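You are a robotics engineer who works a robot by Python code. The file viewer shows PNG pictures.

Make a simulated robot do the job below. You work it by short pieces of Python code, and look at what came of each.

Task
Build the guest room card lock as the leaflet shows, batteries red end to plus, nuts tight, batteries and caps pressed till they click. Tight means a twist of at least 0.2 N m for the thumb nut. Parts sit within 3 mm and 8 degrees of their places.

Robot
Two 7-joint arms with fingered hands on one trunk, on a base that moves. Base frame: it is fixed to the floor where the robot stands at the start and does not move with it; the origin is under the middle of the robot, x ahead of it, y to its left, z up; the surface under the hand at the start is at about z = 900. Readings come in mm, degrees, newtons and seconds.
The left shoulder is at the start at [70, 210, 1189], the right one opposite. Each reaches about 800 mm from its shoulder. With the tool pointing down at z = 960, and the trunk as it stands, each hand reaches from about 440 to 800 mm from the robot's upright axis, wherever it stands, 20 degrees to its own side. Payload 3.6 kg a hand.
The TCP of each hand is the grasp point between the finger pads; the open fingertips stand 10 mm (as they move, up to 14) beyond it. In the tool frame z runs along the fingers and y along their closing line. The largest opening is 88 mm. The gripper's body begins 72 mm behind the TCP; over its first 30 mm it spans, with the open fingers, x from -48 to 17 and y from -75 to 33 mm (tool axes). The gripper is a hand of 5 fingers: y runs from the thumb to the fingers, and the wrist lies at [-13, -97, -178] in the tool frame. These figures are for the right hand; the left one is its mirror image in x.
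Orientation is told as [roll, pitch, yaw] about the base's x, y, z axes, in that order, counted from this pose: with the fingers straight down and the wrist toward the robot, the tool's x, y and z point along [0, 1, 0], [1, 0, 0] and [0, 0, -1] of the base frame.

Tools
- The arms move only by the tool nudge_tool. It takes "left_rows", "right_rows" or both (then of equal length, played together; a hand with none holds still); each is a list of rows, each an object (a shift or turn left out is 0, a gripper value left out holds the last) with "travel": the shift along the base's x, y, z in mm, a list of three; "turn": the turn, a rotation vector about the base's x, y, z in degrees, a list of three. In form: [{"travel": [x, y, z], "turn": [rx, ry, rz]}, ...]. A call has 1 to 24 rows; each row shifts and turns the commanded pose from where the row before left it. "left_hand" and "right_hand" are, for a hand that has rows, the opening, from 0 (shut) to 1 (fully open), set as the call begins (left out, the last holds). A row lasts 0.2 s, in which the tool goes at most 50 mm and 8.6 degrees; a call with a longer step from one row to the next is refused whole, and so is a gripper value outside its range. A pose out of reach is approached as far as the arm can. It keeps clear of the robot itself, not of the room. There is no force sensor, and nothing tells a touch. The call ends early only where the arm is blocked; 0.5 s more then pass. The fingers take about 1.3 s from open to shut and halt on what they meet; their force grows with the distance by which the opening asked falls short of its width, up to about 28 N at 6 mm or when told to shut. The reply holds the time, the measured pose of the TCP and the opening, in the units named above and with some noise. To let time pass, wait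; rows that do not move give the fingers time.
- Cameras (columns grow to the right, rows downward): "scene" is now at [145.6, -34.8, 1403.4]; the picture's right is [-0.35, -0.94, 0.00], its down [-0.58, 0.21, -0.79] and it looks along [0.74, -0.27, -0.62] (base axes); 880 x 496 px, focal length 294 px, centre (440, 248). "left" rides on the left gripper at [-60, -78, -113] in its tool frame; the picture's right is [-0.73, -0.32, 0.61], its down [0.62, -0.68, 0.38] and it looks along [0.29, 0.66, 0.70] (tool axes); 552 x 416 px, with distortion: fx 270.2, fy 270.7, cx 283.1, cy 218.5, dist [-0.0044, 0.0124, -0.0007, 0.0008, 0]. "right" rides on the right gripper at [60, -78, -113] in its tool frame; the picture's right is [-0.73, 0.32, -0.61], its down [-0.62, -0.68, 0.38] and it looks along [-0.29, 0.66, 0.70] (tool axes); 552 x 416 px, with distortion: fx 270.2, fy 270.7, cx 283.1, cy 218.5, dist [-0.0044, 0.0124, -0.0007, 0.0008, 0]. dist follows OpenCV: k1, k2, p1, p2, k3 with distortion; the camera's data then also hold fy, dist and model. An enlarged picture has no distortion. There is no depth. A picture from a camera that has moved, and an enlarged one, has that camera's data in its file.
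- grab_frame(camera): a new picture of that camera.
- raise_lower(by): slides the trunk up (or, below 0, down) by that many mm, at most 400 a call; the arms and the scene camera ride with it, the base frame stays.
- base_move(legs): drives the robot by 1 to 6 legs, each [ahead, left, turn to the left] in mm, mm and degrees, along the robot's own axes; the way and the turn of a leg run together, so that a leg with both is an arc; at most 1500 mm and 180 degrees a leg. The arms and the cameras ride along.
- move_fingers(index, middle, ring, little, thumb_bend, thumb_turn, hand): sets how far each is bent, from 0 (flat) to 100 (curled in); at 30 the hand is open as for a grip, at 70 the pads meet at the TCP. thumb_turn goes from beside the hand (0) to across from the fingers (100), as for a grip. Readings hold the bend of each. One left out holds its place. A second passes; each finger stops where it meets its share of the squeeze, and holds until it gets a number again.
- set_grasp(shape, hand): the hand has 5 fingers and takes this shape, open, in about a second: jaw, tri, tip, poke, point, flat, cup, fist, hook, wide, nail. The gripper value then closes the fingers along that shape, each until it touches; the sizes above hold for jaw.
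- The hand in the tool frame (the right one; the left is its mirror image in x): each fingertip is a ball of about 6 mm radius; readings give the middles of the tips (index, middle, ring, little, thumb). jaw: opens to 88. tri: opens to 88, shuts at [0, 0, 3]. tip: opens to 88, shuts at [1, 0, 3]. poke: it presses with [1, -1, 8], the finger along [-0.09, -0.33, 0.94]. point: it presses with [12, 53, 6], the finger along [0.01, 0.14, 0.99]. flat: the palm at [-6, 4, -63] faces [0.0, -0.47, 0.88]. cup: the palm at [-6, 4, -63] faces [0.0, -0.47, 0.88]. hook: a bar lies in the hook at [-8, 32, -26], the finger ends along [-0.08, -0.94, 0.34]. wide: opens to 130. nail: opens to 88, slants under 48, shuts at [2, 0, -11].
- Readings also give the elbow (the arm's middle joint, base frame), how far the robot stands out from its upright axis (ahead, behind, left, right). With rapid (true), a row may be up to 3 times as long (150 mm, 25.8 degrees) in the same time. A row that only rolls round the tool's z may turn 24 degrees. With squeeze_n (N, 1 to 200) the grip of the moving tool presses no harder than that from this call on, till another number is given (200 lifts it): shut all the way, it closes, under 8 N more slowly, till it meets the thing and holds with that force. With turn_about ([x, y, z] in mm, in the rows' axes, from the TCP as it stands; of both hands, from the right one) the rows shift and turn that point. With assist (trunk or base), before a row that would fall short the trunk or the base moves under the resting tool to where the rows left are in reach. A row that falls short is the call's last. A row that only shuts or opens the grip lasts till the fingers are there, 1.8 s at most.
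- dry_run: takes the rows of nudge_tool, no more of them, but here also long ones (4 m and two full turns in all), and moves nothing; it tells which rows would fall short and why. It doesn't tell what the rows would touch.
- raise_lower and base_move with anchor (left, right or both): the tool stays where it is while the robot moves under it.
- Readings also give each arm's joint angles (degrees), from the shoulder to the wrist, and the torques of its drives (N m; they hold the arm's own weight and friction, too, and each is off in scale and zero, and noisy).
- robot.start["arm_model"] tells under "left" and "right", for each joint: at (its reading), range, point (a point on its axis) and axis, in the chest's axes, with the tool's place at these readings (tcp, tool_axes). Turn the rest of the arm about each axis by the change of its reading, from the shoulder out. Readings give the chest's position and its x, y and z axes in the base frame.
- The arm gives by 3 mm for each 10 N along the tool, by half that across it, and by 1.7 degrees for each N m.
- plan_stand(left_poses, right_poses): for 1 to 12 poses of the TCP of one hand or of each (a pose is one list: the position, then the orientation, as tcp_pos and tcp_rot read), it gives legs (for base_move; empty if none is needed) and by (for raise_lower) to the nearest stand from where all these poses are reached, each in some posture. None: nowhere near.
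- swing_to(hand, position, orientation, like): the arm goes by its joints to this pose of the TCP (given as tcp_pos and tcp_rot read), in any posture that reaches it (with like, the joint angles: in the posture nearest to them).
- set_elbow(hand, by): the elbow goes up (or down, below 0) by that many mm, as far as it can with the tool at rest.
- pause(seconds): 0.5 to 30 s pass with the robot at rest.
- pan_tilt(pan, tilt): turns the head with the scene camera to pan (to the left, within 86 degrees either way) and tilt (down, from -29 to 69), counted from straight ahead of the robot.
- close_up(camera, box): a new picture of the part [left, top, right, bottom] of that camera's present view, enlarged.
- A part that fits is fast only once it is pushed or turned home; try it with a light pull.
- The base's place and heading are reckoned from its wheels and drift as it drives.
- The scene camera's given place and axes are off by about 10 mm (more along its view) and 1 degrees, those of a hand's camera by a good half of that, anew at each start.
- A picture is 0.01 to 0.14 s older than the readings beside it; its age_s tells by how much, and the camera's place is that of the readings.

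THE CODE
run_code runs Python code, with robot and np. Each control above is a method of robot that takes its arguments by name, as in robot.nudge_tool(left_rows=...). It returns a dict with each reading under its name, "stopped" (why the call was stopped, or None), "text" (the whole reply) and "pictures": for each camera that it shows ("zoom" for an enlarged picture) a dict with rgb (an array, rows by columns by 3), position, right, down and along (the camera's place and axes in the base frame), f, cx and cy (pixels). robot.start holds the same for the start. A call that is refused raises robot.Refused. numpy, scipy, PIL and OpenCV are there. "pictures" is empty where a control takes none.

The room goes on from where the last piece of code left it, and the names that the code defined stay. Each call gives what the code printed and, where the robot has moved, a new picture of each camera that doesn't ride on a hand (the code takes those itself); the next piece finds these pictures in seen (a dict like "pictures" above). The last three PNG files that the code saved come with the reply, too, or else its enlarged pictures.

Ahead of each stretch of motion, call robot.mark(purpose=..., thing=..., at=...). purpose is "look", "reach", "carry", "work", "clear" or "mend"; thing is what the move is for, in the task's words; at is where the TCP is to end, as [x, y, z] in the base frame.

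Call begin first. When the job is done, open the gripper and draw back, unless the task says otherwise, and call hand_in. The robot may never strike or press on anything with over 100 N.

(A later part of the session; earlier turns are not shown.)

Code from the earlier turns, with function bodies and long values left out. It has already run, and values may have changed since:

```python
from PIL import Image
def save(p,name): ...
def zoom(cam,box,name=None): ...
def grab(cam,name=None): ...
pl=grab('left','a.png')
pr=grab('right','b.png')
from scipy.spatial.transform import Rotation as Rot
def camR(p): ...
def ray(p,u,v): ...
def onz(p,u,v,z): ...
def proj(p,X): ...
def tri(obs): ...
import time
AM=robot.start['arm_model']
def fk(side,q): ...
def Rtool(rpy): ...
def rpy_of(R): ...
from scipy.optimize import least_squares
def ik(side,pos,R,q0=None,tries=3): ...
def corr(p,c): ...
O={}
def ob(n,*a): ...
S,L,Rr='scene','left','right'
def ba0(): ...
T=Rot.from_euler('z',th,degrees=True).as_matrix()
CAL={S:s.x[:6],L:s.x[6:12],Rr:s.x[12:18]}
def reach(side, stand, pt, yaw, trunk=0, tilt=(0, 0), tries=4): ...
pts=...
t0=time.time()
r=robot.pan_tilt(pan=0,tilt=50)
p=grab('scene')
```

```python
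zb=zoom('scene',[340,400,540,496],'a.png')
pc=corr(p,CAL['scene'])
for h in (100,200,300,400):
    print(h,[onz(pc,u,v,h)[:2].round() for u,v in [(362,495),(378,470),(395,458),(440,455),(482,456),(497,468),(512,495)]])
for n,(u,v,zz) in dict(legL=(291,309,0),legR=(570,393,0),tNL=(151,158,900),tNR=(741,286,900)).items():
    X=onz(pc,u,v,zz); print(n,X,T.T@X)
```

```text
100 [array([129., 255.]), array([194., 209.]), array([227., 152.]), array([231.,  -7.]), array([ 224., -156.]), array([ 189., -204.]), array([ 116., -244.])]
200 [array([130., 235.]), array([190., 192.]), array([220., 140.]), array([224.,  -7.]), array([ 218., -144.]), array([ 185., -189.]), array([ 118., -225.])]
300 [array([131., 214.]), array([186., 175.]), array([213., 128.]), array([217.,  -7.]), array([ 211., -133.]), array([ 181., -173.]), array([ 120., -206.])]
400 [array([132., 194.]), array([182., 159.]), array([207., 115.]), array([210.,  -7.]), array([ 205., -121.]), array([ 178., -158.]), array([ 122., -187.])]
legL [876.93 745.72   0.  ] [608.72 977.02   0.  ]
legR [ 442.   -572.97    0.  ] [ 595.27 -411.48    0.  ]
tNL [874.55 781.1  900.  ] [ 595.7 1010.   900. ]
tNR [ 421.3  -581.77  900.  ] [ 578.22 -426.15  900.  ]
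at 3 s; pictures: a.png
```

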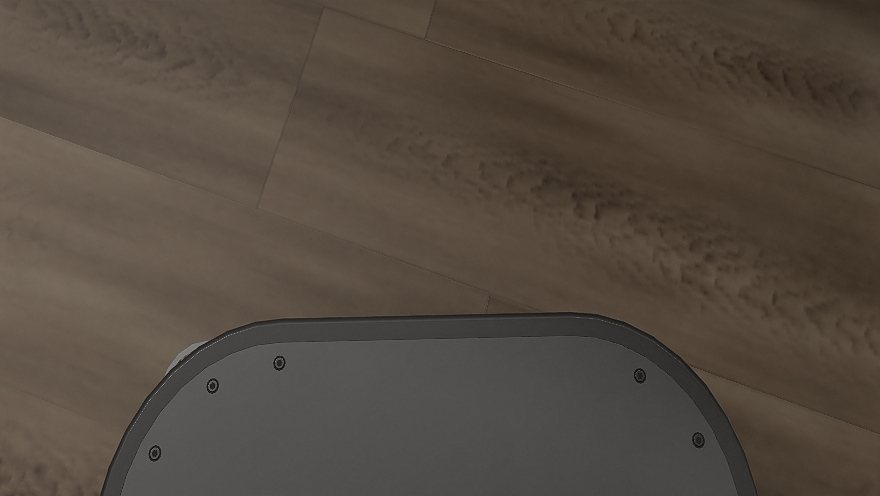

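```python
def _prep(side):
    m=AM[side]; ax=np.array(m['axis'],float); ax/=np.linalg.norm(ax,axis=1)[:,None]
    K=np.array([[[0,-a[2],a[1]],[a[2],0,-a[0]],[-a[1],a[0],0]] for a in ax])
    U,_,Vt=np.linalg.svd(np.array(m['tool_axes']).T)
    return ax,np.array(m['point'],float),K,K@K,np.array(m['at']),np.array(m['range']),np.array(m['tcp']),U@Vt
PRE={s:_prep(s) for s in ('left','right')}
def fkb(side,Q):
    ax,pt,K,K2,at,rg,tcp,RT=PRE[side]; N=len(Q)
    R=np.tile(np.eye(3),(N,1,1)); t=np.zeros((N,3)); A=[];P=[]
    a=np.radians(Q-at)
    for i in range(7):
        A.append(R@ax[i]); P.append(R@pt[i]+t)
        Ri=np.eye(3)+np.sin(a[:,i])[:,None,None]*K[i]+(1-np.cos(a[:,i]))[:,None,None]*K2[i]
        t=t+np.einsum('nij,nj->ni',R,pt[i]-Ri@pt[i]); R=R@Ri
    return R@tcp+t,R@RT,np.stack(A,1),np.stack(P,1)
def ikb(side,Pos,Rs,Q0,marg=8,it=60):
    rg=PRE[side][5]; Q=np.clip(Q0.copy(),rg[:,0]+marg,rg[:,1]-marg); mid=rg.mean(1); half=(rg[:,1]-rg[:,0])/2
    for k in range(it):
        p,R,A,P=fkb(side,Q)
        e=np.c_[Pos-p,200*Rot.from_matrix(Rs@R.transpose(0,2,1)).as_rotvec()]
        J=np.concatenate([np.cross(A,p[:,None]-P),200*A],2).transpose(0,2,1)
        g=np.einsum('nij,ni->nj',J,e)
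        act=((Q<=rg[:,0]+marg+1e-6)&(g<0))|((Q>=rg[:,1]-marg-1e-6)&(g>0))
        J=J*(~act)[:,None,:]
        dq=np.einsum('nij,ni->nj',J,np.linalg.solve(J@J.transpose(0,2,1)+300*np.eye(6),e[...,None])[...,0])
        dq=np.degrees(dq); dq*=np.minimum(1,20/(np.abs(dq).max(1)+1e-9))[:,None]
        Q=np.clip(Q+dq,rg[:,0]+marg,rg[:,1]-marg)
    p,R,A,P=fkb(side,Q)
    return np.linalg.norm(np.c_[Pos-p,200*Rot.from_matrix(Rs@R.transpose(0,2,1)).as_rotvec()],axis=1),Q
def test(side,stand,tr,poses,marg=6):
    Rh=Rot.from_euler('z',stand[2],degrees=True).as_matrix()
    Pos=np.array([Rh.T@(np.array(p[:3],float)-[stand[0],stand[1],1189.3+tr]) for p in poses]); Rs=np.array([Rh.T@Rtool([0,0,p[3]]) for p in poses])
    seeds=[AM[side]['at'],[40,60,-30,90,60,-50,30],[80,40,-60,70,60,-60,60]]
    n=len(poses); e,Q=ikb(side,np.tile(Pos,(3,1)),np.tile(Rs,(3,1,1)),np.repeat(np.array(seeds,float),n,0),marg)
    return e.reshape(3,n).min(0)
PO={'spin':(882,-100,985,0),'spinUp':(882,-100,1040,0),'lever':(850,-160,930,-0),'lever90':(850,-160,930,90),'pcb':(795,-100,915,0),'gear':(921,238,912,45),'cam':(885,192,912,80),'nut2':(660,230,915,70),'nut1':(700,187,915,70),'b1':(700,265,912,100),'b4':(880,50,912,-80),'cover':(693,-30,950,0),'spinPl':(875,726,1080,0),'spinPl2':(875,726,955,0),'nutL':(875,773,990,0),'nutL60':(875,773,990,70),'nutR':(875,487,990,0),'batt':(860,520,955,0),'lev90':(840,726,1000,90)}
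print(list(PO))
res=[]
for u in (280,300):
 for v in (400,450,500,550):
  for h in (0,10,17.7,30):
   for tr in (0,60,120):
    e=test('right',(u,v,h),tr,list(PO.values())); res.append((np.sum(np.minimum(e,60)),u,v,h,tr,e.round().astype(int).tolist()))
res.sort()
for r_ in res[:14]: print(r_)
```

```text
['spin', 'spinUp', 'lever', 'lever90', 'pcb', 'gear', 'cam', 'nut2', 'nut1', 'b1', 'b4', 'cover', 'spinPl', 'spinPl2', 'nutL', 'nutL60', 'nutR', 'batt', 'lev90']
(np.float64(60.00000000000323), 300, 500, 17.7, 0, [0, 0, 0, 101, 0, 0, 0, 0, 0, 0, 0, 0, 0, 0, 0, 0, 0, 0, 0])
(np.float64(60.000000000003304), 280, 450, 30, 0, [0, 0, 0, 85, 0, 0, 0, 0, 0, 0, 0, 0, 0, 0, 0, 0, 0, 0, 0])
(np.float64(60.000000000003666), 300, 450, 30, 120, [0, 0, 0, 83, 0, 0, 0, 0, 0, 0, 0, 0, 0, 0, 0, 0, 0, 0, 0])
(np.float64(60.0000000000041), 300, 450, 30, 60, [0, 0, 0, 79, 0, 0, 0, 0, 0, 0, 0, 0, 0, 0, 0, 0, 0, 0, 0])
(np.float64(60.16669331215863), 280, 450, 30, 60, [0, 0, 0, 85, 0, 0, 0, 0, 0, 0, 0, 0, 0, 0, 0, 0, 0, 0, 0])
(np.float64(60.6266699802361), 280, 450, 30, 120, [0, 0, 1, 90, 0, 0, 0, 0, 0, 0, 0, 0, 0, 0, 0, 0, 0, 0, 0])
(np.float64(62.9238702793155), 300, 500, 30, 0, [0, 0, 3, 103, 0, 0, 0, 0, 0, 0, 0, 0, 0, 0, 0, 0, 0, 0, 0])
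(np.float64(64.88575194719195), 280, 500, 17.7, 0, [0, 0, 5, 105, 0, 0, 0, 0, 0, 0, 0, 0, 0, 0, 0, 0, 0, 0, 0])
(np.float64(64.96180025118677), 300, 500, 17.7, 60, [0, 0, 5, 99, 0, 0, 0, 0, 0, 0, 0, 0, 0, 0, 0, 0, 0, 0, 0])
(np.float64(65.22883216078584), 300, 400, 30, 60, [0, 0, 0, 57, 0, 0, 0, 4, 0, 0, 0, 0, 0, 0, 4, 0, 0, 0, 0])
(np.float64(65.58076023741626), 300, 450, 30, 0, [0, 0, 0, 80, 0, 0, 0, 6, 0, 0, 0, 0, 0, 0, 0, 0, 0, 0, 0])
(np.float64(70.0234888870934), 280, 500, 30, 0, [0, 0, 10, 108, 0, 0, 0, 0, 0, 0, 0, 0, 0, 0, 0, 0, 0, 0, 0])
(np.float64(71.00555657310635), 300, 500, 30, 60, [0, 0, 11, 103, 0, 0, 0, 0, 0, 0, 0, 0, 0, 0, 0, 0, 0, 0, 0])
(np.float64(71.09247650587713), 280, 400, 30, 60, [0, 0, 0, 62, 0, 0, 0, 0, 0, 0, 0, 0, 0, 0, 11, 0, 0, 0, 0])
at 3 s; pictures: none, as the robot has not moved
```

```python
PO2={k:v for k,v in PO.items() if k!='lever90'}
res=[]
for u in (295,310):
 for v in (430,455,480,505):
  for h in (17.7,24,30):
   for tr in (0,40):
    e=test('right',(u,v,h),tr,list(PO2.values()),marg=14); res.append((round(np.sum(np.minimum(e,60))),u,v,h,tr,e.round().astype(int).tolist()))
res.sort(); print(list(PO2))
for r_ in res[:8]: print(r_)
for st in [res[0][1:4],(300,480,17.7),(300,460,24)]:
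  print(st)
  for nm,pt in dict(nutL=(875,773,990),nutR=(875,487,990),lever=(840,-160,930),levpl=(850,726,1010),b4=(880,50,912),nut2=(660,230,915),b3=(925,105,912)).items():
    ys=np.arange(-150,181,15); e=test('right',st,0,[pt+(y,) for y in ys],marg=4); print(nm,ys[e<1].tolist())
```

```text
['spin', 'spinUp', 'lever', 'pcb', 'gear', 'cam', 'nut2', 'nut1', 'b1', 'b4', 'cover', 'spinPl', 'spinPl2', 'nutL', 'nutL60', 'nutR', 'batt', 'lev90']
(9, 295, 480, 30, 40, [0, 0, 0, 0, 0, 0, 4, 0, 0, 0, 0, 0, 0, 0, 0, 3, 2, 0])
(13, 310, 505, 17.7, 0, [0, 0, 0, 0, 0, 0, 9, 0, 0, 0, 0, 0, 0, 5, 0, 0, 0, 0])
(15, 310, 480, 24, 40, [0, 0, 5, 0, 0, 0, 11, 0, 0, 0, 0, 0, 0, 0, 0, 0, 0, 0])
(16, 295, 505, 30, 40, [0, 0, 13, 0, 0, 0, 0, 0, 0, 0, 0, 0, 0, 0, 0, 0, 3, 0])
(16, 310, 505, 24, 0, [0, 0, 4, 0, 0, 0, 10, 0, 0, 0, 0, 0, 0, 0, 0, 1, 0, 0])
(17, 295, 455, 30, 40, [0, 0, 0, 0, 0, 0, 15, 0, 0, 0, 0, 0, 0, 0, 0, 2, 1, 0])
(17, 295, 505, 24, 0, [0, 0, 14, 0, 0, 0, 3, 0, 0, 0, 0, 0, 0, 0, 0, 0, 0, 0])
(17, 310, 505, 30, 40, [0, 0, 8, 0, 0, 0, 0, 0, 0, 0, 0, 0, 0, 0, 0, 0, 9, 0])
(295, 480, 30)
nutL [-15, 0, 15, 30, 45, 60, 75, 90, 105, 120]
nutR [-30, -15, 0, 15, 30, 45, 60, 75, 90, 105, 120, 135]
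lever [-120, -105, -90, -75, -60, -45, -30, -15, 0]
levpl [-30, -15, 0, 15, 30, 45, 60, 75, 90, 105, 120, 135]
b4 [-150, -135, -120, -105, -90, -75, -60, -45, -30, -15, 0, 15, 30, 45, 60, 75]
nut2 [-150, 60, 75, 90, 105, 120, 135, 150, 165, 180]
b3 [-120, -105, -90, -75, -60, -45, -30, -15, 0, 15, 30, 45, 60, 75]
(300, 480, 17.7)
nutL [0, 15, 30, 45, 60, 75, 90]
nutR [-45, -30, -15, 0, 15, 30, 45, 60, 75, 90, 105, 120, 135]
lever [-120, -105, -90, -75, -60, -45, -30, -15, 0, 15]
levpl [-15, 0, 15, 30, 45, 60, 75, 90, 105, 120]
b4 [-120, -105, -90, -75, -60, -45, -30, -15, 0, 15, 30, 45, 60, 75]
nut2 [60, 75, 90, 105, 120, 135, 150, 165, 180]
b3 [-90, -75, -60, -45, -30, -15, 0, 15, 30, 45, 60, 75]
(300, 460, 24)
nutL [0, 15, 30, 45, 60, 75, 90]
nutR [-45, -30, -15, 0, 15, 30, 45, 60, 75, 90, 105, 120, 135]
lever [-120, -105, -90, -75, -60, -45, -30, -15, 0, 15]
levpl [-30, -15, 0, 15, 30, 45, 60, 75, 90, 105, 120]
b4 [-135, -120, -105, -90, -75, -60, -45, -30, -15, 0, 15, 30, 45, 60, 75]
nut2 [75, 90, 105, 120, 135, 150, 165, 180]
b3 [-105, -90, -75, -60, -45, -30, -15, 0, 15, 30, 45, 60, 75]
at 3 s; pictures: none, as the robot has not moved
```

```python
tgt=T@np.array([290,485,0.]); dth=6.3
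d=Rot.from_euler('z',-dth/2,degrees=True).as_matrix()@(tgt-[1.9,3.2,0])
robot.mark(purpose="reach",thing="the stand between the tray and the lock base",at=(tgt+Rot.from_euler('z',dth,degrees=True).as_matrix()@np.array([485,-318,1091.])).tolist())
r=robot.base_move(legs=[[float(d[0]),float(d[1]),dth]]); print(r['text'])
```

```text
clock: 6.5
left_tcp_pos: [945.0, 620.8, 1111.1]
left_tcp_rot: [0.0, 0.1, 7.0]
left_gripper_width: 87.6
left_shape: jaw
left_bend: [30.0, 30.0, 30.0, 30.0, 30.0, 97.0]
left_fingertips: [[-4.8, 48.7, 2.0], [8.8, 50.2, 3.0], [23.3, 50.2, -0.2], [35.3, 47.7, -15.9], [-0.6, -50.2, 0.9]]
left_joint angles: [103.0, 50.5, -87.8, 109.3, 70.0, -79.8, 60.4]
left_joint torques: [11.71, -3.06, 3.92, -0.67, -0.34, 0.34, 0.15]
left_elbow: [649.2, 832.0, 1239.8]
right_tcp_pos: [939.9, 117.9, 1092.2]
right_tcp_rot: [0.1, 0.0, 7.1]
right_gripper_width: 87.7
right_shape: jaw
right_bend: [30.0, 30.0, 30.0, 30.0, 30.0, 97.0]
right_fingertips: [[4.9, 49.3, 1.4], [-9.3, 50.1, 3.2], [-23.1, 50.0, -0.3], [-36.0, 47.9, -16.5], [-0.7, -49.6, 0.6]]
right_joint angles: [-14.8, 119.7, 15.5, 120.7, 86.1, -46.8, 49.8]
right_joint torques: [9.89, 10.35, 7.08, -2.49, -0.32, 0.48, 0.04]
right_elbow: [614.0, -75.1, 1336.9]
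trunk travel left (down, up): [-725.0, 215.0]
robot x, y, heading: [424.2, 373.6, 7.0]
stands out: [614.0, 267.0, 493.0, 552.0]
chest position: [422.7, 374.0, 1189.2]
chest axes: [[0.9925, 0.1222, -0.0022], [-0.1222, 0.9925, 0.0005], [0.0022, -0.0002, 1.0]]
head pan, tilt: [0.0, 49.9]
at 6 s; pictures: scene
```

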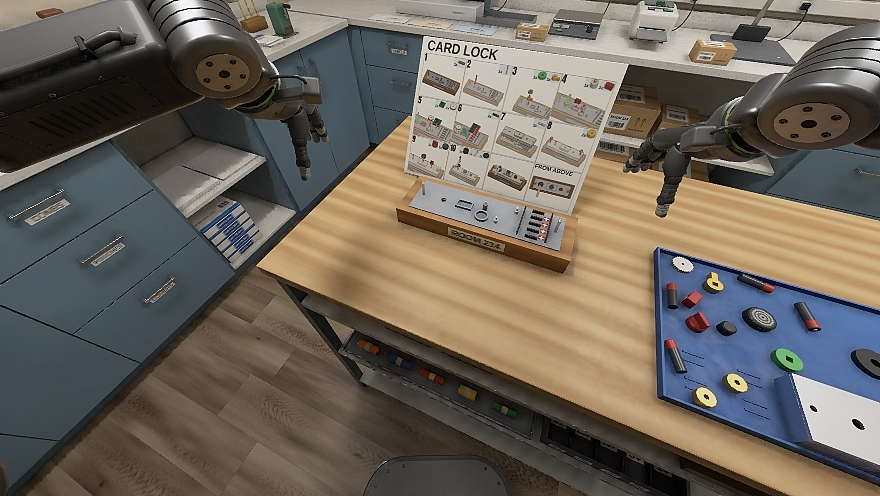

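```python
s1=grab('scene')
s1L=zoom('scene',[390,165,500,240],'a.png')
s1R=zoom('scene',[475,190,585,275],'b.png')
s1A=zoom('scene',[385,165,590,280],'c.png')
s1T1=zoom('scene',[650,240,790,345]); s1T2=zoom('scene',[650,330,800,425]); s1T3=zoom('scene',[740,265,880,380]); s1T4=zoom('scene',[760,365,880,470])
```

```text
at 6 s; pictures: a.png, b.png, c.png
```

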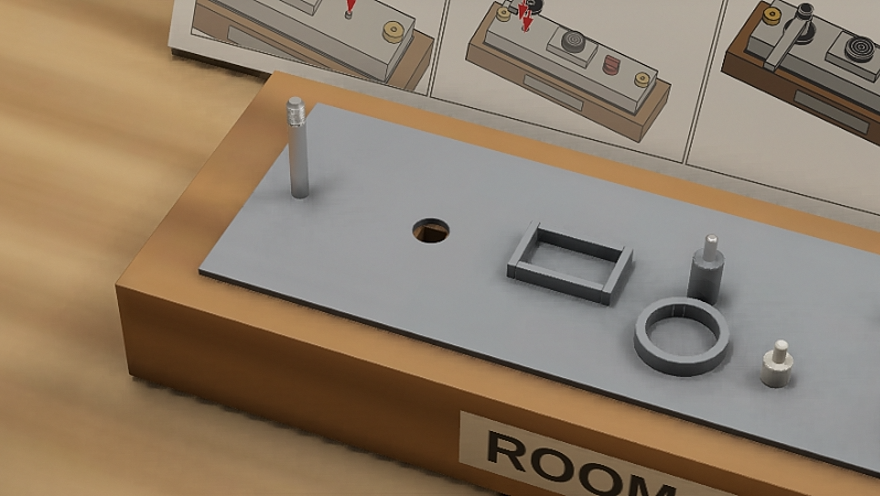

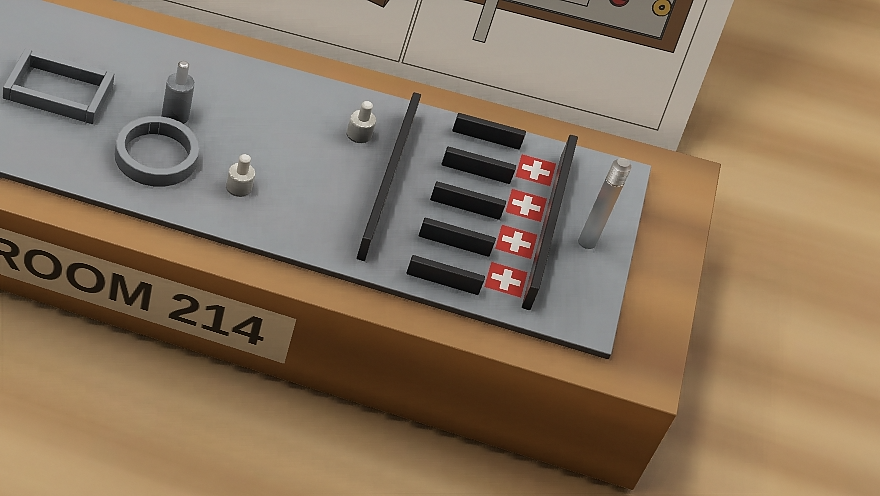

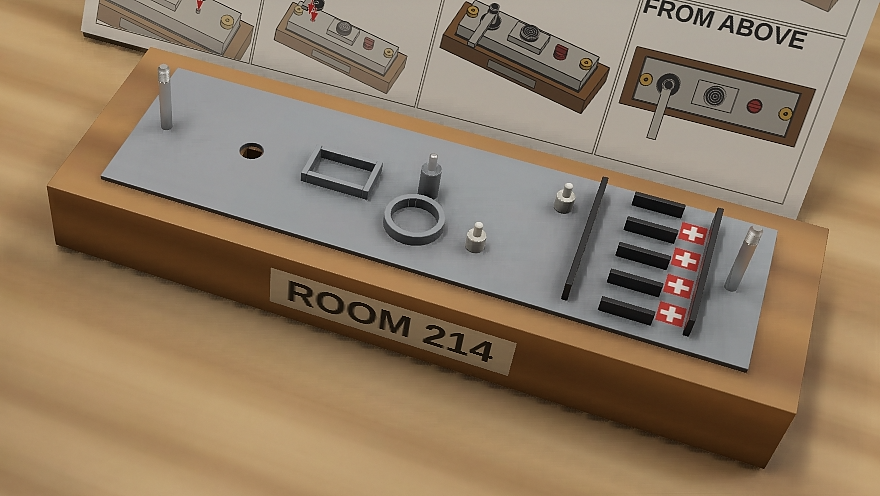

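```python
_=zoom('scene',[515,62,620,132],'a.png')
_=zoom('scene',[408,92,508,158],'b.png')
_=zoom('scene',[440,135,585,212],'c.png')
```

```text
at 6 s; pictures: a.png, b.png, c.png
```

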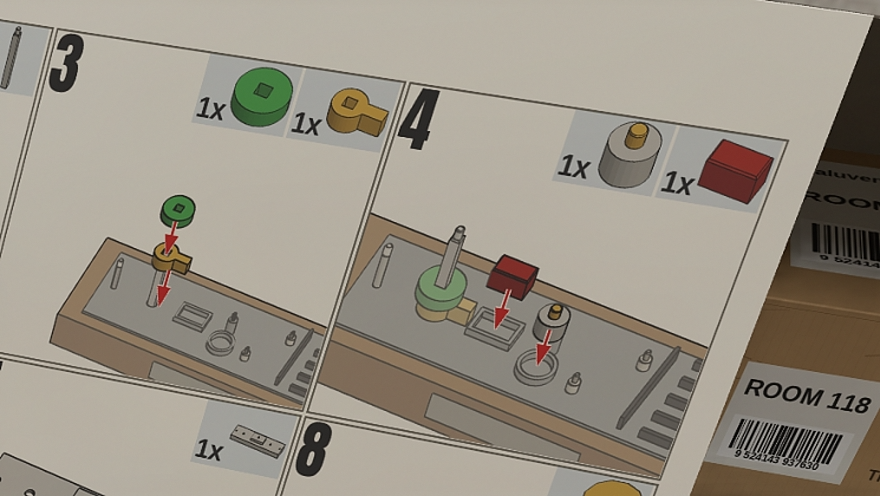

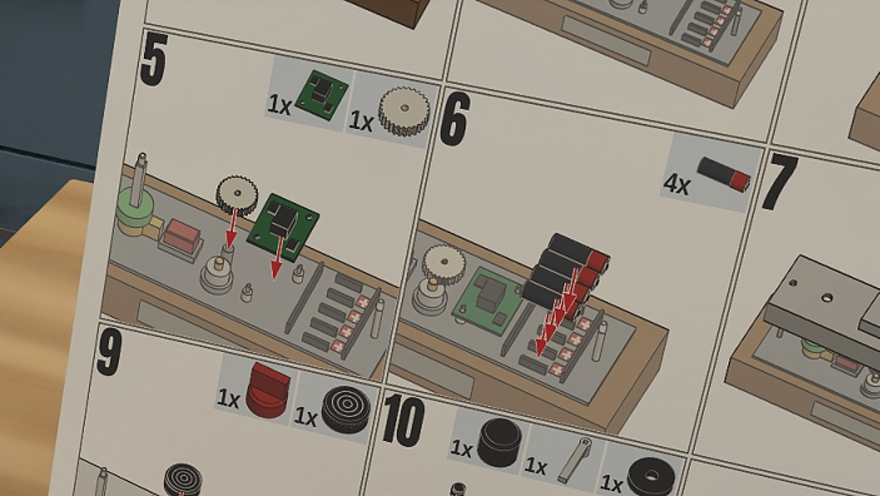

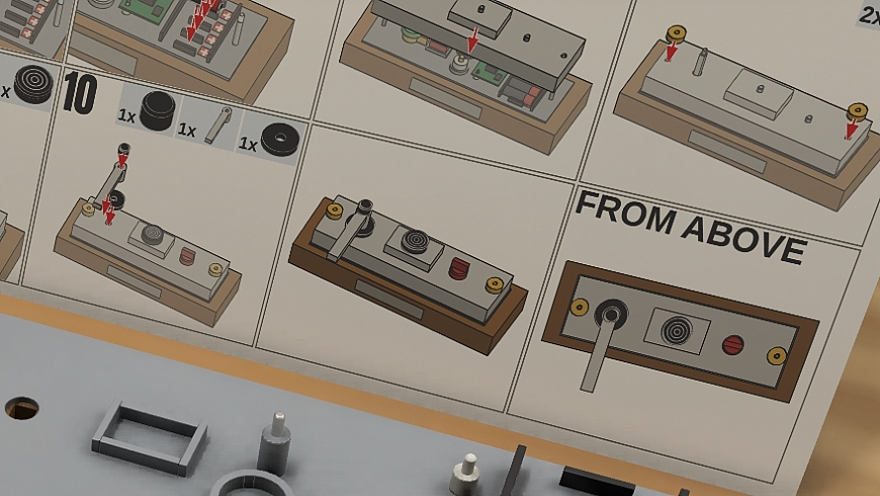

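```python
l1=grab('left','a.png'); r1=grab('right','b.png')
s1H=zoom('scene',[430,188,475,214],'c.png')
```

```text
at 6 s; pictures: a.png, b.png, c.png
```

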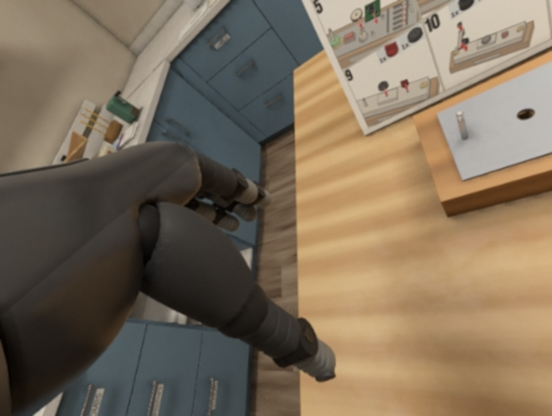

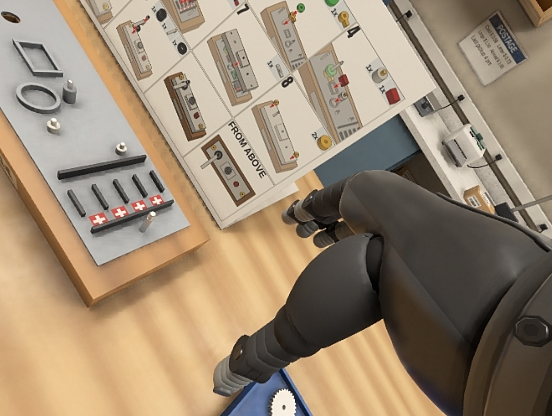

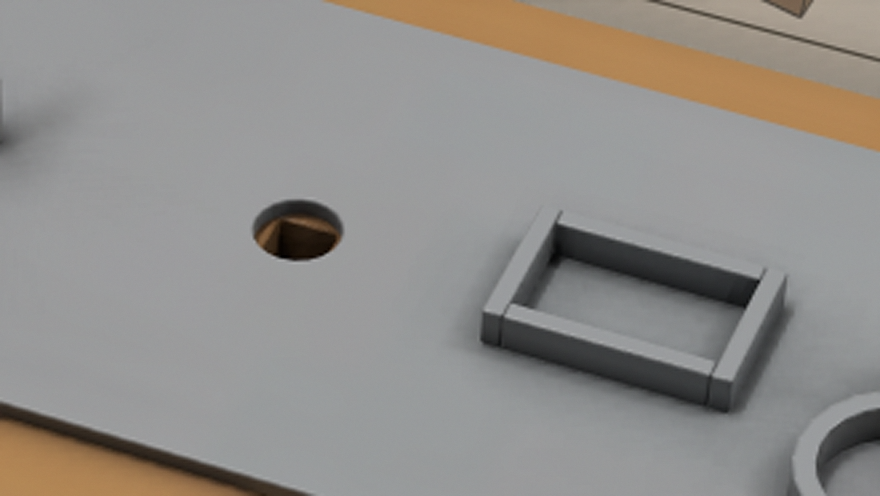

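```python
r1A=zoom('right',[0,0,170,150],'a.png')
r1B=zoom('right',[40,130,220,310],'b.png')
l1A=zoom('left',[400,70,552,220],'c.png')
```

```text
at 6 s; pictures: a.png, b.png, c.png
```

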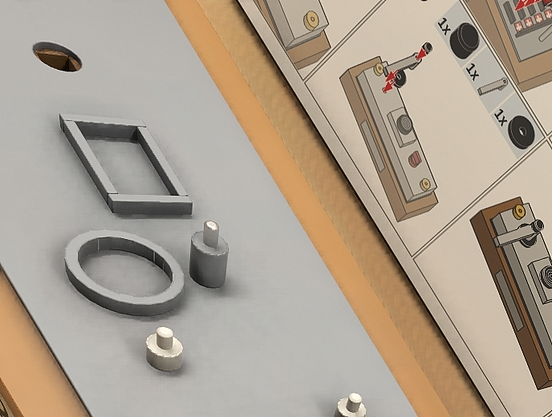

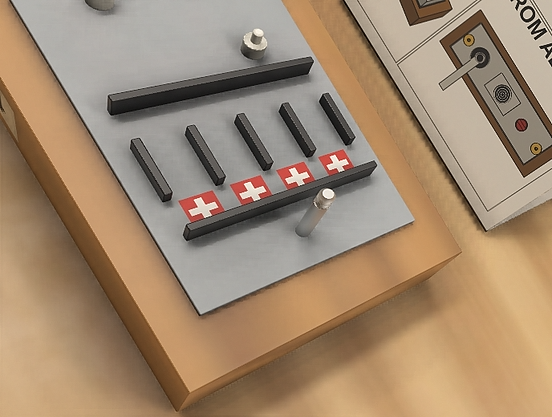

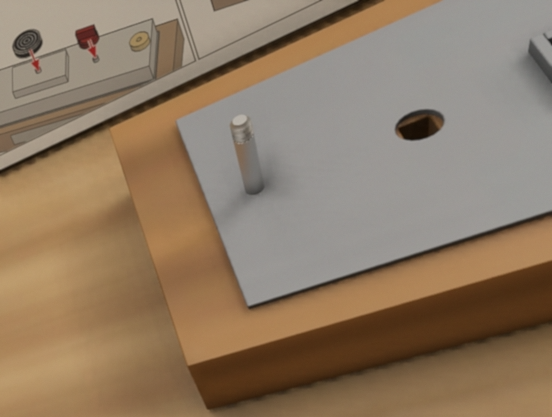

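```python
from PIL import ImageDraw
ST=r
def tool(st,side='right'): return np.array(st[side+'_tcp_pos'],float), Rtool(st[side+'_tcp_rot'])
def tips(st,side='right'):
    p,R=tool(st,side); return p+np.array(st[side+'_fingertips'])@R.T
def circ_px(p,X,rad):
    o=np.array(p['position']); d=X-o; D=np.linalg.norm(d); d/=D
    a=np.cross(d,[0.3,0.2,1]); a/=np.linalg.norm(a); b=np.cross(d,a); t=np.linspace(0,2*np.pi,40)
    return proj(p,X+rad*(np.cos(t)[:,None]*a+np.sin(t)[:,None]*b))
def overlay(p,polys=(),pts=(),name=None,scale=1,col=(255,0,255)):
    im=Image.fromarray(np.asarray(p['rgb']).astype(np.uint8))
    if scale!=1: im=im.resize((int(im.width*scale),int(im.height*scale)),Image.BICUBIC)
    d=ImageDraw.Draw(im)
    for pl_ in polys:
        q=(np.asarray(pl_)+0.5)*scale-0.5; d.line([tuple(x) for x in q],fill=col,width=1)
    for x in pts:
        u,v=(np.asarray(x)+0.5)*scale-0.5; d.line([(u-4,v),(u+4,v)],fill=(0,255,0)); d.line([(u,v-4),(u,v+4)],fill=(0,255,0))
    if name: im.save(name)
    return im
def montage(ims,name,cols=2):
    w=max(i.width for i in ims);h=max(i.height for i in ims); rows=(len(ims)+cols-1)//cols
    M=Image.new('RGB',(w*cols,h*rows))
    for k,i in enumerate(ims): M.paste(i,((k%cols)*w,(k//cols)*h))
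    M.save(name)
fR1=zoom('right',[265,180,345,260]); fR2=zoom('right',[195,330,275,410]); fL1=zoom('left',[205,165,285,245]); fL2=zoom('left',[280,320,360,400])
fS1=zoom('scene',[615,140,695,225]); fS2=zoom('scene',[280,115,350,190])
def ovt(p,cam,side): 
    q=corr(p,CAL[cam]); return overlay(p,[circ_px(q,X,6) for X in tips(ST,side)])
montage([ovt(fR1,'right','right'),ovt(fR2,'right','right'),ovt(fL1,'left','left'),ovt(fL2,'left','left')],'a.png')
ovt(fS1,'scene','right').save('b.png'); ovt(fS2,'scene','left').save('c.png')
```

```text
at 6 s; pictures: a.png, b.png, c.png
```

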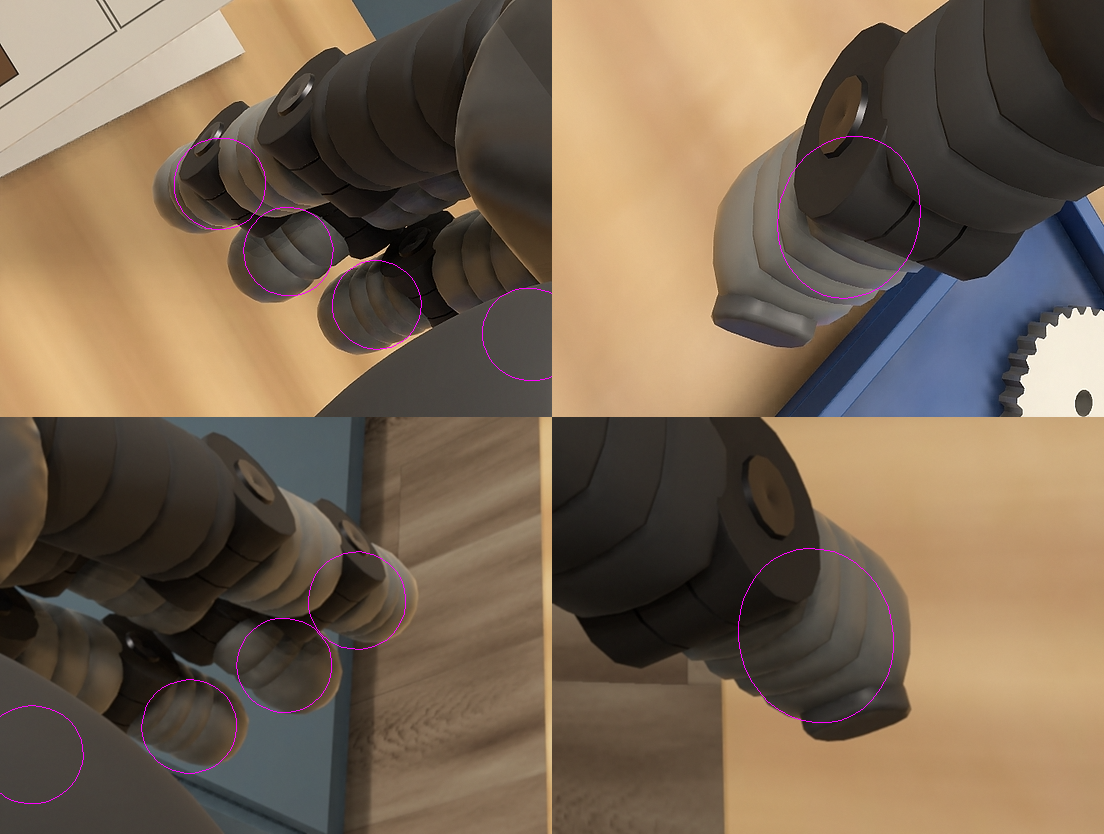

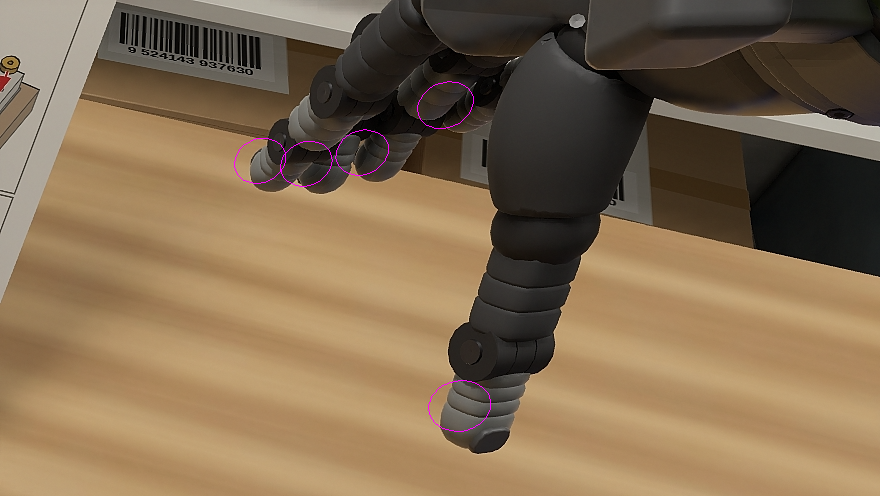

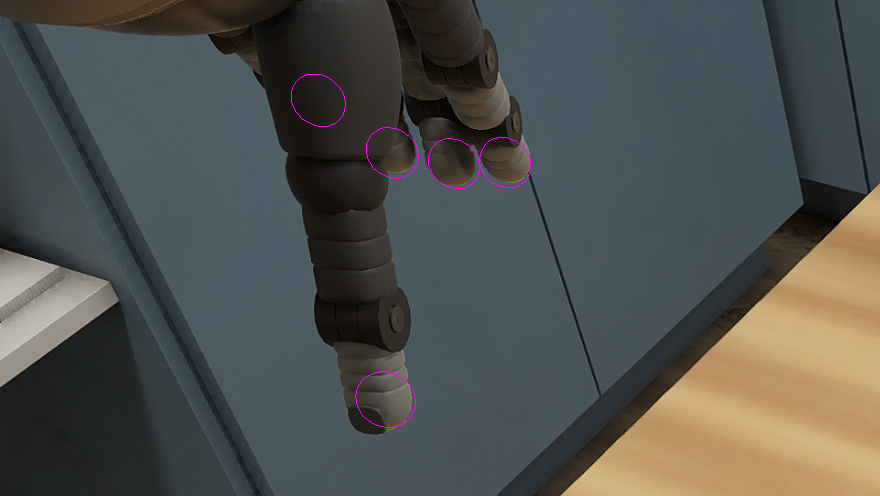

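```python
from scipy.sparse import lil_matrix
OBS=[]   # (name, cam, stand, pic, u, v, sigma)
FIX={}   # name -> (xyz, sigma)
ZG={}    # name -> z group
def add(name,cam,pic,u,v,sig=1.3,stand=1): OBS.append((name,cam,stand,pic,u,v,sig))
for n in O:
    for c,p_,u,v in O[n]: add(n,c,p_,u,v,1.5,0)
def addm(cam,pic,d,sig=1.3):
    for n,(u,v) in d.items(): add(n,cam,pic,u,v,sig)
addm(S,s1L,dict(hole=(431,230.5),studL=(295,102),pNL=(199,269),pFL=(318,102),bNL=(116,286),bFL=(277,71),bNLb=(131,375),gpost=(712,238),pin1=(781,344),ring=(681.5,330),frNL=(507,264),frFR=(633,249),frNR=(611,293),frFL=(532,221)))
addm(S,s1R,dict(studR=(623,162),pNR=(610,354),pFR=(651,166),bNR=(676,414),bFR=(720,164),bNRb=(629,489),gpost=(183,65),pin1=(245,158),pin2=(367,105),ring=(157,145),plus1=(506,279),plus2=(516,241),plus3=(526,205),plus4=(535,170)))
addm(Rr,r1A,dict(hole=(57,57),gpost=(212,225),pin1=(165,331),pin2=(355,397),ring=(124,267),frNL=(59,114),frFL=(142,121),frNR=(111,202),frFR=(193,203)))
addm(Rr,r1B,dict(pin2=(258,32),studR=(327,194),pNR=(199,314),pFR=(414,220),bNR=(191,391),bFR=(461,253),bNRb=(178,412),plus1=(203,207),plus2=(251,190),plus3=(295,176),plus4=(336,162)))
addm(L,l1A,dict(hole=(420,125),studL=(240,121),pNL=(249,303),pFL=(177,121),bNL=(190,366),bFL=(110,127),bNLb=(208,408)))
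tr_=tips(ST,'right'); tl_=tips(ST,'left')
for k,i in dict(i=0,m=1,r=2,t=4).items(): FIX['R'+k]=(tr_[i],0.3); FIX['L'+k]=(tl_[i],0.3)
addm(Rr,fR1,dict(Ri=(198,188),Rm=(273,259),Rr=(362,310)),3); add('Rt',Rr,fR2,245,245,10)
addm(L,fL1,dict(Li=(369,178),Lm=(293,249),Lr=(200,302)),3); add('Lt',L,fL2,280,215,10)
addm(S,fS1,dict(Ri=(273,168),Rm=(322,170),Rr=(378,158)),2.5); add('Rt',S,fS1,477,422,5)
addm(S,fS2,dict(Li=(505,159),Lm=(452,161),Lr=(393,148)),2.5); add('Lt',S,fS2,380,405,5)
for n in 'hole pNL pFL pNR pFR plus1 plus2 plus3 plus4'.split(): ZG[n]='plate'
for n in 'bNL bFL bNR bFR'.split(): ZG[n]='wood'
for n in 'bNLb bNRb'.split(): ZG[n]='table'
for n in 'cFL cNL cFR cNR ch1 ch2 ch3'.split(): ZG[n]='cover'
for n in 'frNL frFL frNR frFR'.split(): ZG[n]='frame'
for n in ('studL','studR'): ZG[n]='stud'
for n in ('pin1','pin2'): ZG[n]='pin'
for n in ('nut1','nut2'): ZG[n]='nut'
for n in ('pcbh1','pcbh2'): ZG[n]='pcb'
def normxy(p,u,v):
    o,d=ray(p,u,v); c=camR(p).T@d; return c[:2]/c[2]
def shotkey(c,st,p): return (c,st)+tuple(np.round(p['position'],1))+tuple(np.round(p['along'],4))
def orth(R): U,_,Vt=np.linalg.svd(R); return U@Vt
PTS={}; SHOT={}
def BA(verbose=True,shot_sig=(0.3,0.05)):
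    global CAL,PTS,SHOT,ODO,ZV
    cnt={}
    for o in OBS: cnt.setdefault(o[0],set()).add(shotkey(o[1],o[2],o[3]))
    obs=[o for o in OBS if len(cnt[o[0]])>1 or o[0] in FIX or o[0] in ZG]
    nm=sorted({o[0] for o in obs}); ni={n:i for i,n in enumerate(nm)}
    sk=[]; sp=[]
    for o in obs:
        k=shotkey(o[1],o[2],o[3])
        if k not in sk: sk.append(k); sp.append(o[3])
    cams=[S,L,Rr]; si=np.array([sk.index(shotkey(o[1],o[2],o[3])) for o in obs]); pi=np.array([ni[o[0]] for o in obs])
    sc=np.array([cams.index(k[0]) for k in sk]); s0=np.array([k[1]==0 for k in sk])
    SP=np.array([p['position'] for p in sp],float); SR=np.array([orth(camR(p)) for p in sp])
    xy=np.array([normxy(o[3],o[4],o[5]) for o in obs]); w=np.array([o[3]['f']/o[6] for o in obs])
    zg=sorted({ZG[n] for n in nm if n in ZG}); ns=len(sk)
    X0=[]
    for n in nm:
        if n in PTS: X0.append(PTS[n])
        elif n in FIX: X0.append(FIX[n][0])
        else:
            oo=[(corr(o[3],CAL[o[1]]),o[4],o[5]) for o in obs if o[0]==n]
            X0.append(tri(oo)[0] if len(cnt[n])>1 else onz(*oo[0],925))
    X0=np.array(X0); z0=[np.mean([X0[ni[n],2] for n in nm if ZG.get(n)==g]) for g in zg]
    zi=[ni[n] for n in nm if n in ZG]; zgi=[zg.index(ZG[n]) for n in nm if n in ZG]
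    fi=[ni[n] for n in nm if n in FIX]; fx=np.array([FIX[n][0] for n in nm if n in FIX]); fs=np.array([FIX[n][1] for n in nm if n in FIX])
    pri=np.array([[6,6,10,.6,.6,.6],[3.5,3.5,6,.35,.35,.35],[3.5,3.5,6,.35,.35,.35]])
    ss=np.array([[shot_sig[0]]*3+[shot_sig[1]]*3]*ns)
    def un(x): return x[:18].reshape(3,6),x[18:21],x[21:21+6*ns].reshape(-1,6),x[21+6*ns:21+6*ns+len(zg)],x[21+6*ns+len(zg):].reshape(-1,3)
    def f(x):
        C,od,sh,zv,X=un(x); c=C[sc]+sh
        P=SP+np.einsum('nij,nj->ni',SR,c[:,:3]); R=SR@Rot.from_rotvec(np.radians(c[:,3:])).as_matrix()
        Ro=Rot.from_euler('z',od[2],degrees=True).as_matrix()
        P[s0]=P[s0]@Ro.T+[od[0],od[1],0]; R[s0]=Ro@R[s0]
        q=np.einsum('nji,nj->ni',R[si],X[pi]-P[si])
        return np.r_[((q[:,:2]/q[:,2:]-xy)*w[:,None]).ravel(),(C/pri).ravel(),od/[15,15,1.5],(sh/ss).ravel(),(X[zi,2]-zv[zgi])/0.1,((X[fi]-fx)/fs[:,None]).ravel()]
    x0=np.r_[CAL[S],CAL[L],CAL[Rr],np.zeros(3),np.zeros(6*ns),z0,X0.ravel()]
    s=least_squares(f,x0,loss='soft_l1',f_scale=2,max_nfev=60)
    C,od,sh,zv,X=un(s.x); CAL=dict(zip(cams,C)); PTS=dict(zip(nm,X)); SHOT=dict(zip(sk,sh)); ODO=od; ZV=dict(zip(zg,zv.round(2)))
    cov=np.linalg.inv(s.jac.T@s.jac); sd=np.sqrt(np.diag(cov))
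    if verbose:
        print(C); print('sd',sd[:18].reshape(3,6)); print('odo',od,'z',{k:float(v) for k,v in ZV.items()}); rr=s.fun[:2*len(obs)].reshape(-1,2)
        print('rms',np.sqrt(np.mean(rr**2)),'big',[(o[0],o[1],o[2],e.round(1).tolist()) for o,e in zip(obs,rr) if np.abs(e).max()>2.2])
        print('shots max',np.abs(sh).max(0))
    return dict(zip(nm,un(sd)[4]))
SD=BA()
d=PTS['pNL']-PTS['pNR']+PTS['pFL']-PTS['pFR']+PTS['bNL']-PTS['bNR']+PTS['bFL']-PTS['bFR']; TH=np.degrees(np.arctan2(d[1],d[0]))-90; print('TH',TH)
T=Rot.from_euler('z',TH,degrees=True).as_matrix()
for n in PTS: print(n,T.T@PTS[n],SD[n])
```

```text
[[ 7.55  2.72 10.82 -0.76  0.64  0.81]
 [ 0.44  4.41  4.93 -0.32  0.47 -0.01]
 [ 8.59 -3.88 -2.29  0.89 -0.21 -0.39]]
sd [[1.49 1.41 0.65 0.15 0.13 0.07]
 [0.63 0.69 1.08 0.18 0.13 0.1 ]
 [0.74 0.68 1.04 0.15 0.18 0.08]]
odo [3.82 2.02 0.1 ] z {'cover': 936.24, 'frame': 954.25, 'nut': 920.85, 'pcb': 914.25, 'pin': 963.06, 'plate': 948.4, 'stud': 985.65, 'table': 902.7, 'wood': 944.92}
rms 0.46348558864255196 big []
shots max [0.09 0.17 0.08 0.04 0.02 0.01]
TH -17.10361997767086
Li [ 767.16  886.69 1109.06] [0.28 0.26 0.27]
Lm [ 762.68  899.93 1108.01] [0.28 0.27 0.26]
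Lr [ 757.15  912.96 1111.31] [0.29 0.27 0.27]
Lt [ 674.93  850.21 1110.23] [0.29 0.28 0.29]
Ri [ 906.54  413.89 1090.67] [0.28 0.26 0.28]
Rm [ 913.19  401.06 1089.01] [0.28 0.26 0.27]
Rr [ 918.83  388.64 1092.54] [0.28 0.26 0.27]
Rt [ 818.63  368.1  1091.55] [0.29 0.28 0.29]
bFL [934.13 799.4  944.92] [1.5  0.58 1.08]
bFR [933.27 441.01 944.94] [1.2  0.6  1.08]
bNL [813.55 799.03 944.92] [1.09 0.54 1.08]
bNLb [815.07 799.58 902.7 ] [1.22 0.58 1.24]
bNR [815.03 440.62 944.91] [0.86 0.54 1.07]
bNRb [815.02 441.25 902.7 ] [0.96 0.57 1.24]
cFL [740.89 121.25 936.24] [1.94 1.44 1.34]
cFR [ 740.82 -188.39  936.24] [2.91 2.35 1.35]
cNL [653.31 120.93 936.24] [2.02 1.64 1.35]
cNR [ 653.07 -187.73  936.24] [2.83 2.45 1.35]
cam [886.26 187.24 920.65] [2.4  1.21 1.71]
cap [799.63 177.01 920.73] [2.07 1.25 1.56]
ch1 [697.46 108.48 936.23] [1.98 1.54 1.35]
ch2 [697.73  61.57 936.23] [2.13 1.67 1.35]
ch3 [ 697.4  -175.62  936.24] [2.81 2.34 1.35]
frFL [884.58 684.1  954.25] [1.22 0.44 1.11]
frFR [884.89 649.72 954.24] [1.18 0.41 1.11]
frNL [862.3  684.07 954.25] [1.15 0.45 1.11]
frNR [862.16 649.4  954.26] [1.12 0.42 1.11]
gear [921.21 232.46 914.1 ] [2.62 1.11 1.84]
gpost [878.46 624.08 972.71] [1.09 0.37 1.04]
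green [778.53  99.52 916.75] [2.09 1.46 1.53]
hole [873.4  715.05 948.4 ] [1.14 0.45 1.04]
nut1 [705.16 183.35 920.85] [1.93 1.34 1.5 ]
nut2 [665.87 227.19 920.85] [1.81 1.3  1.5 ]
pFL [919.17 776.48 948.4 ] [1.39 0.54 1.04]
pFR [918.9  463.67 948.39] [1.13 0.54 1.04]
pNL [828.28 776.35 948.39] [1.1  0.51 1.04]
pNR [827.92 463.58 948.37] [0.87 0.51 1.04]
pcbh1 [ 818.72 -119.16  914.25] [3.42 2.29 2.48]
pcbh2 [776.59 -86.52 914.25] [3.2  2.11 2.48]
pin1 [852.77 593.02 963.06] [0.98 0.37 1.01]
pin2 [894.59 561.18 963.07] [1.06 0.4  1.02]
pinion [ 854.57 -103.71  927.48] [4.55 2.54 3.29]
plus1 [846.72 500.47 948.4 ] [0.94 0.5  1.04]
plus2 [864.76 500.79 948.41] [0.99 0.53 1.04]
plus3 [882.76 500.74 948.41] [1.05 0.54 1.04]
plus4 [901.16 500.94 948.4 ] [1.09 0.54 1.04]
reader [841.98 123.09 920.85] [2.88 1.38 2.04]
ring [855.19 624.01 954.57] [1.07 0.38 1.14]
rose [825.63 -22.62 913.86] [3.37 1.84 2.47]
spin [ 884.23 -102.12 1001.35] [4.69 2.47 2.58]
studL [873.69 762.05 985.66] [1.2  0.47 1.01]
studR [874.   478.24 985.65] [0.97 0.48 1.  ]
trayFL [943.92 276.39 918.45] [3.82 1.04 2.39]
at 6 s; pictures: none, as the robot has not moved
```

```python
def Rz(a): return Rot.from_euler('z',a,degrees=True).as_matrix()
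def W(X): return np.asarray(X,float)@T        # base -> work frame
def B(X): return np.asarray(X,float)@T.T      # work -> base
def RW(yaw,roll=0,pitch=0): return T@Rtool([roll,pitch,yaw])   # tool rotation in base from work-frame angles
def chest(st): return np.array(st['chest position']),orth(np.array(st['chest axes']).T)
def ik_many(side,Pb,Rb,marg=6,dz=0):
    cp,cR=chest(ST); n=len(Pb); Pos=(np.array(Pb)-cp-[0,0,dz])@cR; Rs=cR.T@np.array(Rb)
    seeds=[ST[side+'_joint angles'],[40,60,-30,90,60,-50,30],[80,40,-60,70,60,-60,60]]
    e,Q=ikb(side,np.tile(Pos,(3,1)),np.tile(Rs,(3,1,1)),np.repeat(np.array(seeds,float),n,0),marg)
    e=e.reshape(3,n); k=(e+np.array([0,.01,.02])[:,None]).argmin(0); return e[k,range(n)],Q.reshape(3,n,7)[k,range(n)]
def cam_in_tool(p,st,side):
    tp,tR=tool(st,side); return tR.T@(np.array(p['position'])-tp), tR.T@orth(camR(p))
CT={'left':cam_in_tool(l1,ST,'left'),'right':cam_in_tool(r1,ST,'right')}; print(CT)
def fake(side,tp,tR):
    q=dict(l1 if side=='left' else r1); q['position']=tp+tR@CT[side][0]; q['right'],q['down'],q['along']=(tR@CT[side][1]).T; return corr(q,CAL[side])
from matplotlib.path import Path
```

```text
{'left': (array([ -61.12,  -77.62, -113.26]), array([[-0.73,  0.62,  0.29],
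       [-0.32, -0.68,  0.66],
       [ 0.61,  0.38,  0.7 ]])), 'right': (array([  60.88,  -77.8 , -112.19]), array([[-0.73, -0.62, -0.29],
       [ 0.32, -0.68,  0.66],
       [-0.61,  0.38,  0.7 ]]))}
Traceback (most recent call last):
  File "code24", line 17, in <module>
    from matplotlib.path import Path
ModuleNotFoundError: No module named 'matplotlib'
at 6 s; pictures: none, as the robot has not moved
```

```python
robot.mark(purpose="look",thing="the spindle in the tray",at=ST['right_tcp_pos'])
ST2=robot.pan_tilt(pan=-36,tilt=44)
r2=grab('right'); l2=grab('left'); s2=grab('scene')
print(ST2['right_tcp_pos'],ST2['right_tcp_rot'],ST['right_tcp_pos'],r1['position'],r2['position'])
print(cam_in_tool(r2,ST2,'right')[0],cam_in_tool(l2,ST2,'left')[0],cam_in_tool(pr,robot.start,'right')[0],cam_in_tool(pl,robot.start,'left')[0])
print(ST2['left_tcp_pos'],ST['left_tcp_pos'],l1['position'],l2['position'])
def zoomat(cam,X,size,name=None,pic=None):
    p=corr(pic or grab(cam),CAL[cam]); X=np.asarray(X,float); u,v=proj(p,X)
    h,w=p['rgb'].shape[:2]; dep=(X-p['position'])@p['along']; hw=size/2*p['f']/dep; hh=hw*h/w
    hw=min(hw,w/2); hh=min(hh,h/2); u=np.clip(u,hw,w-hw); v=np.clip(v,hh,h-hh)
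    return zoom(cam,[float(u-hw),float(v-hh),float(u+hw),float(v+hh)],name)
s2A=zoomat('scene',B([850,-90,940]),330,'a.png'); s2B=zoomat('scene',B([700,-30,930]),480,'b.png'); s2C=zoomat('scene',B([830,170,915]),330,'c.png')
```

```text
[940.3, 118.0, 1092.0] [0.1, 0.0, 7.0] [939.9, 117.9, 1092.2] [ 855.2  168.5 1204.5] [ 855.6  168.6 1204.3]
[  60.74  -77.9  -112.19] [ -61.02  -77.61 -113.26] [  60.9   -78.4  -113.26] [ -58.77  -76.9  -114.93]
[945.5, 620.9, 1110.8] [945.0, 620.8, 1111.1] [ 875.6  550.7 1224.5] [ 876.1  550.9 1224.2]
at 8 s; pictures: scene, a.png, b.png, c.png
```

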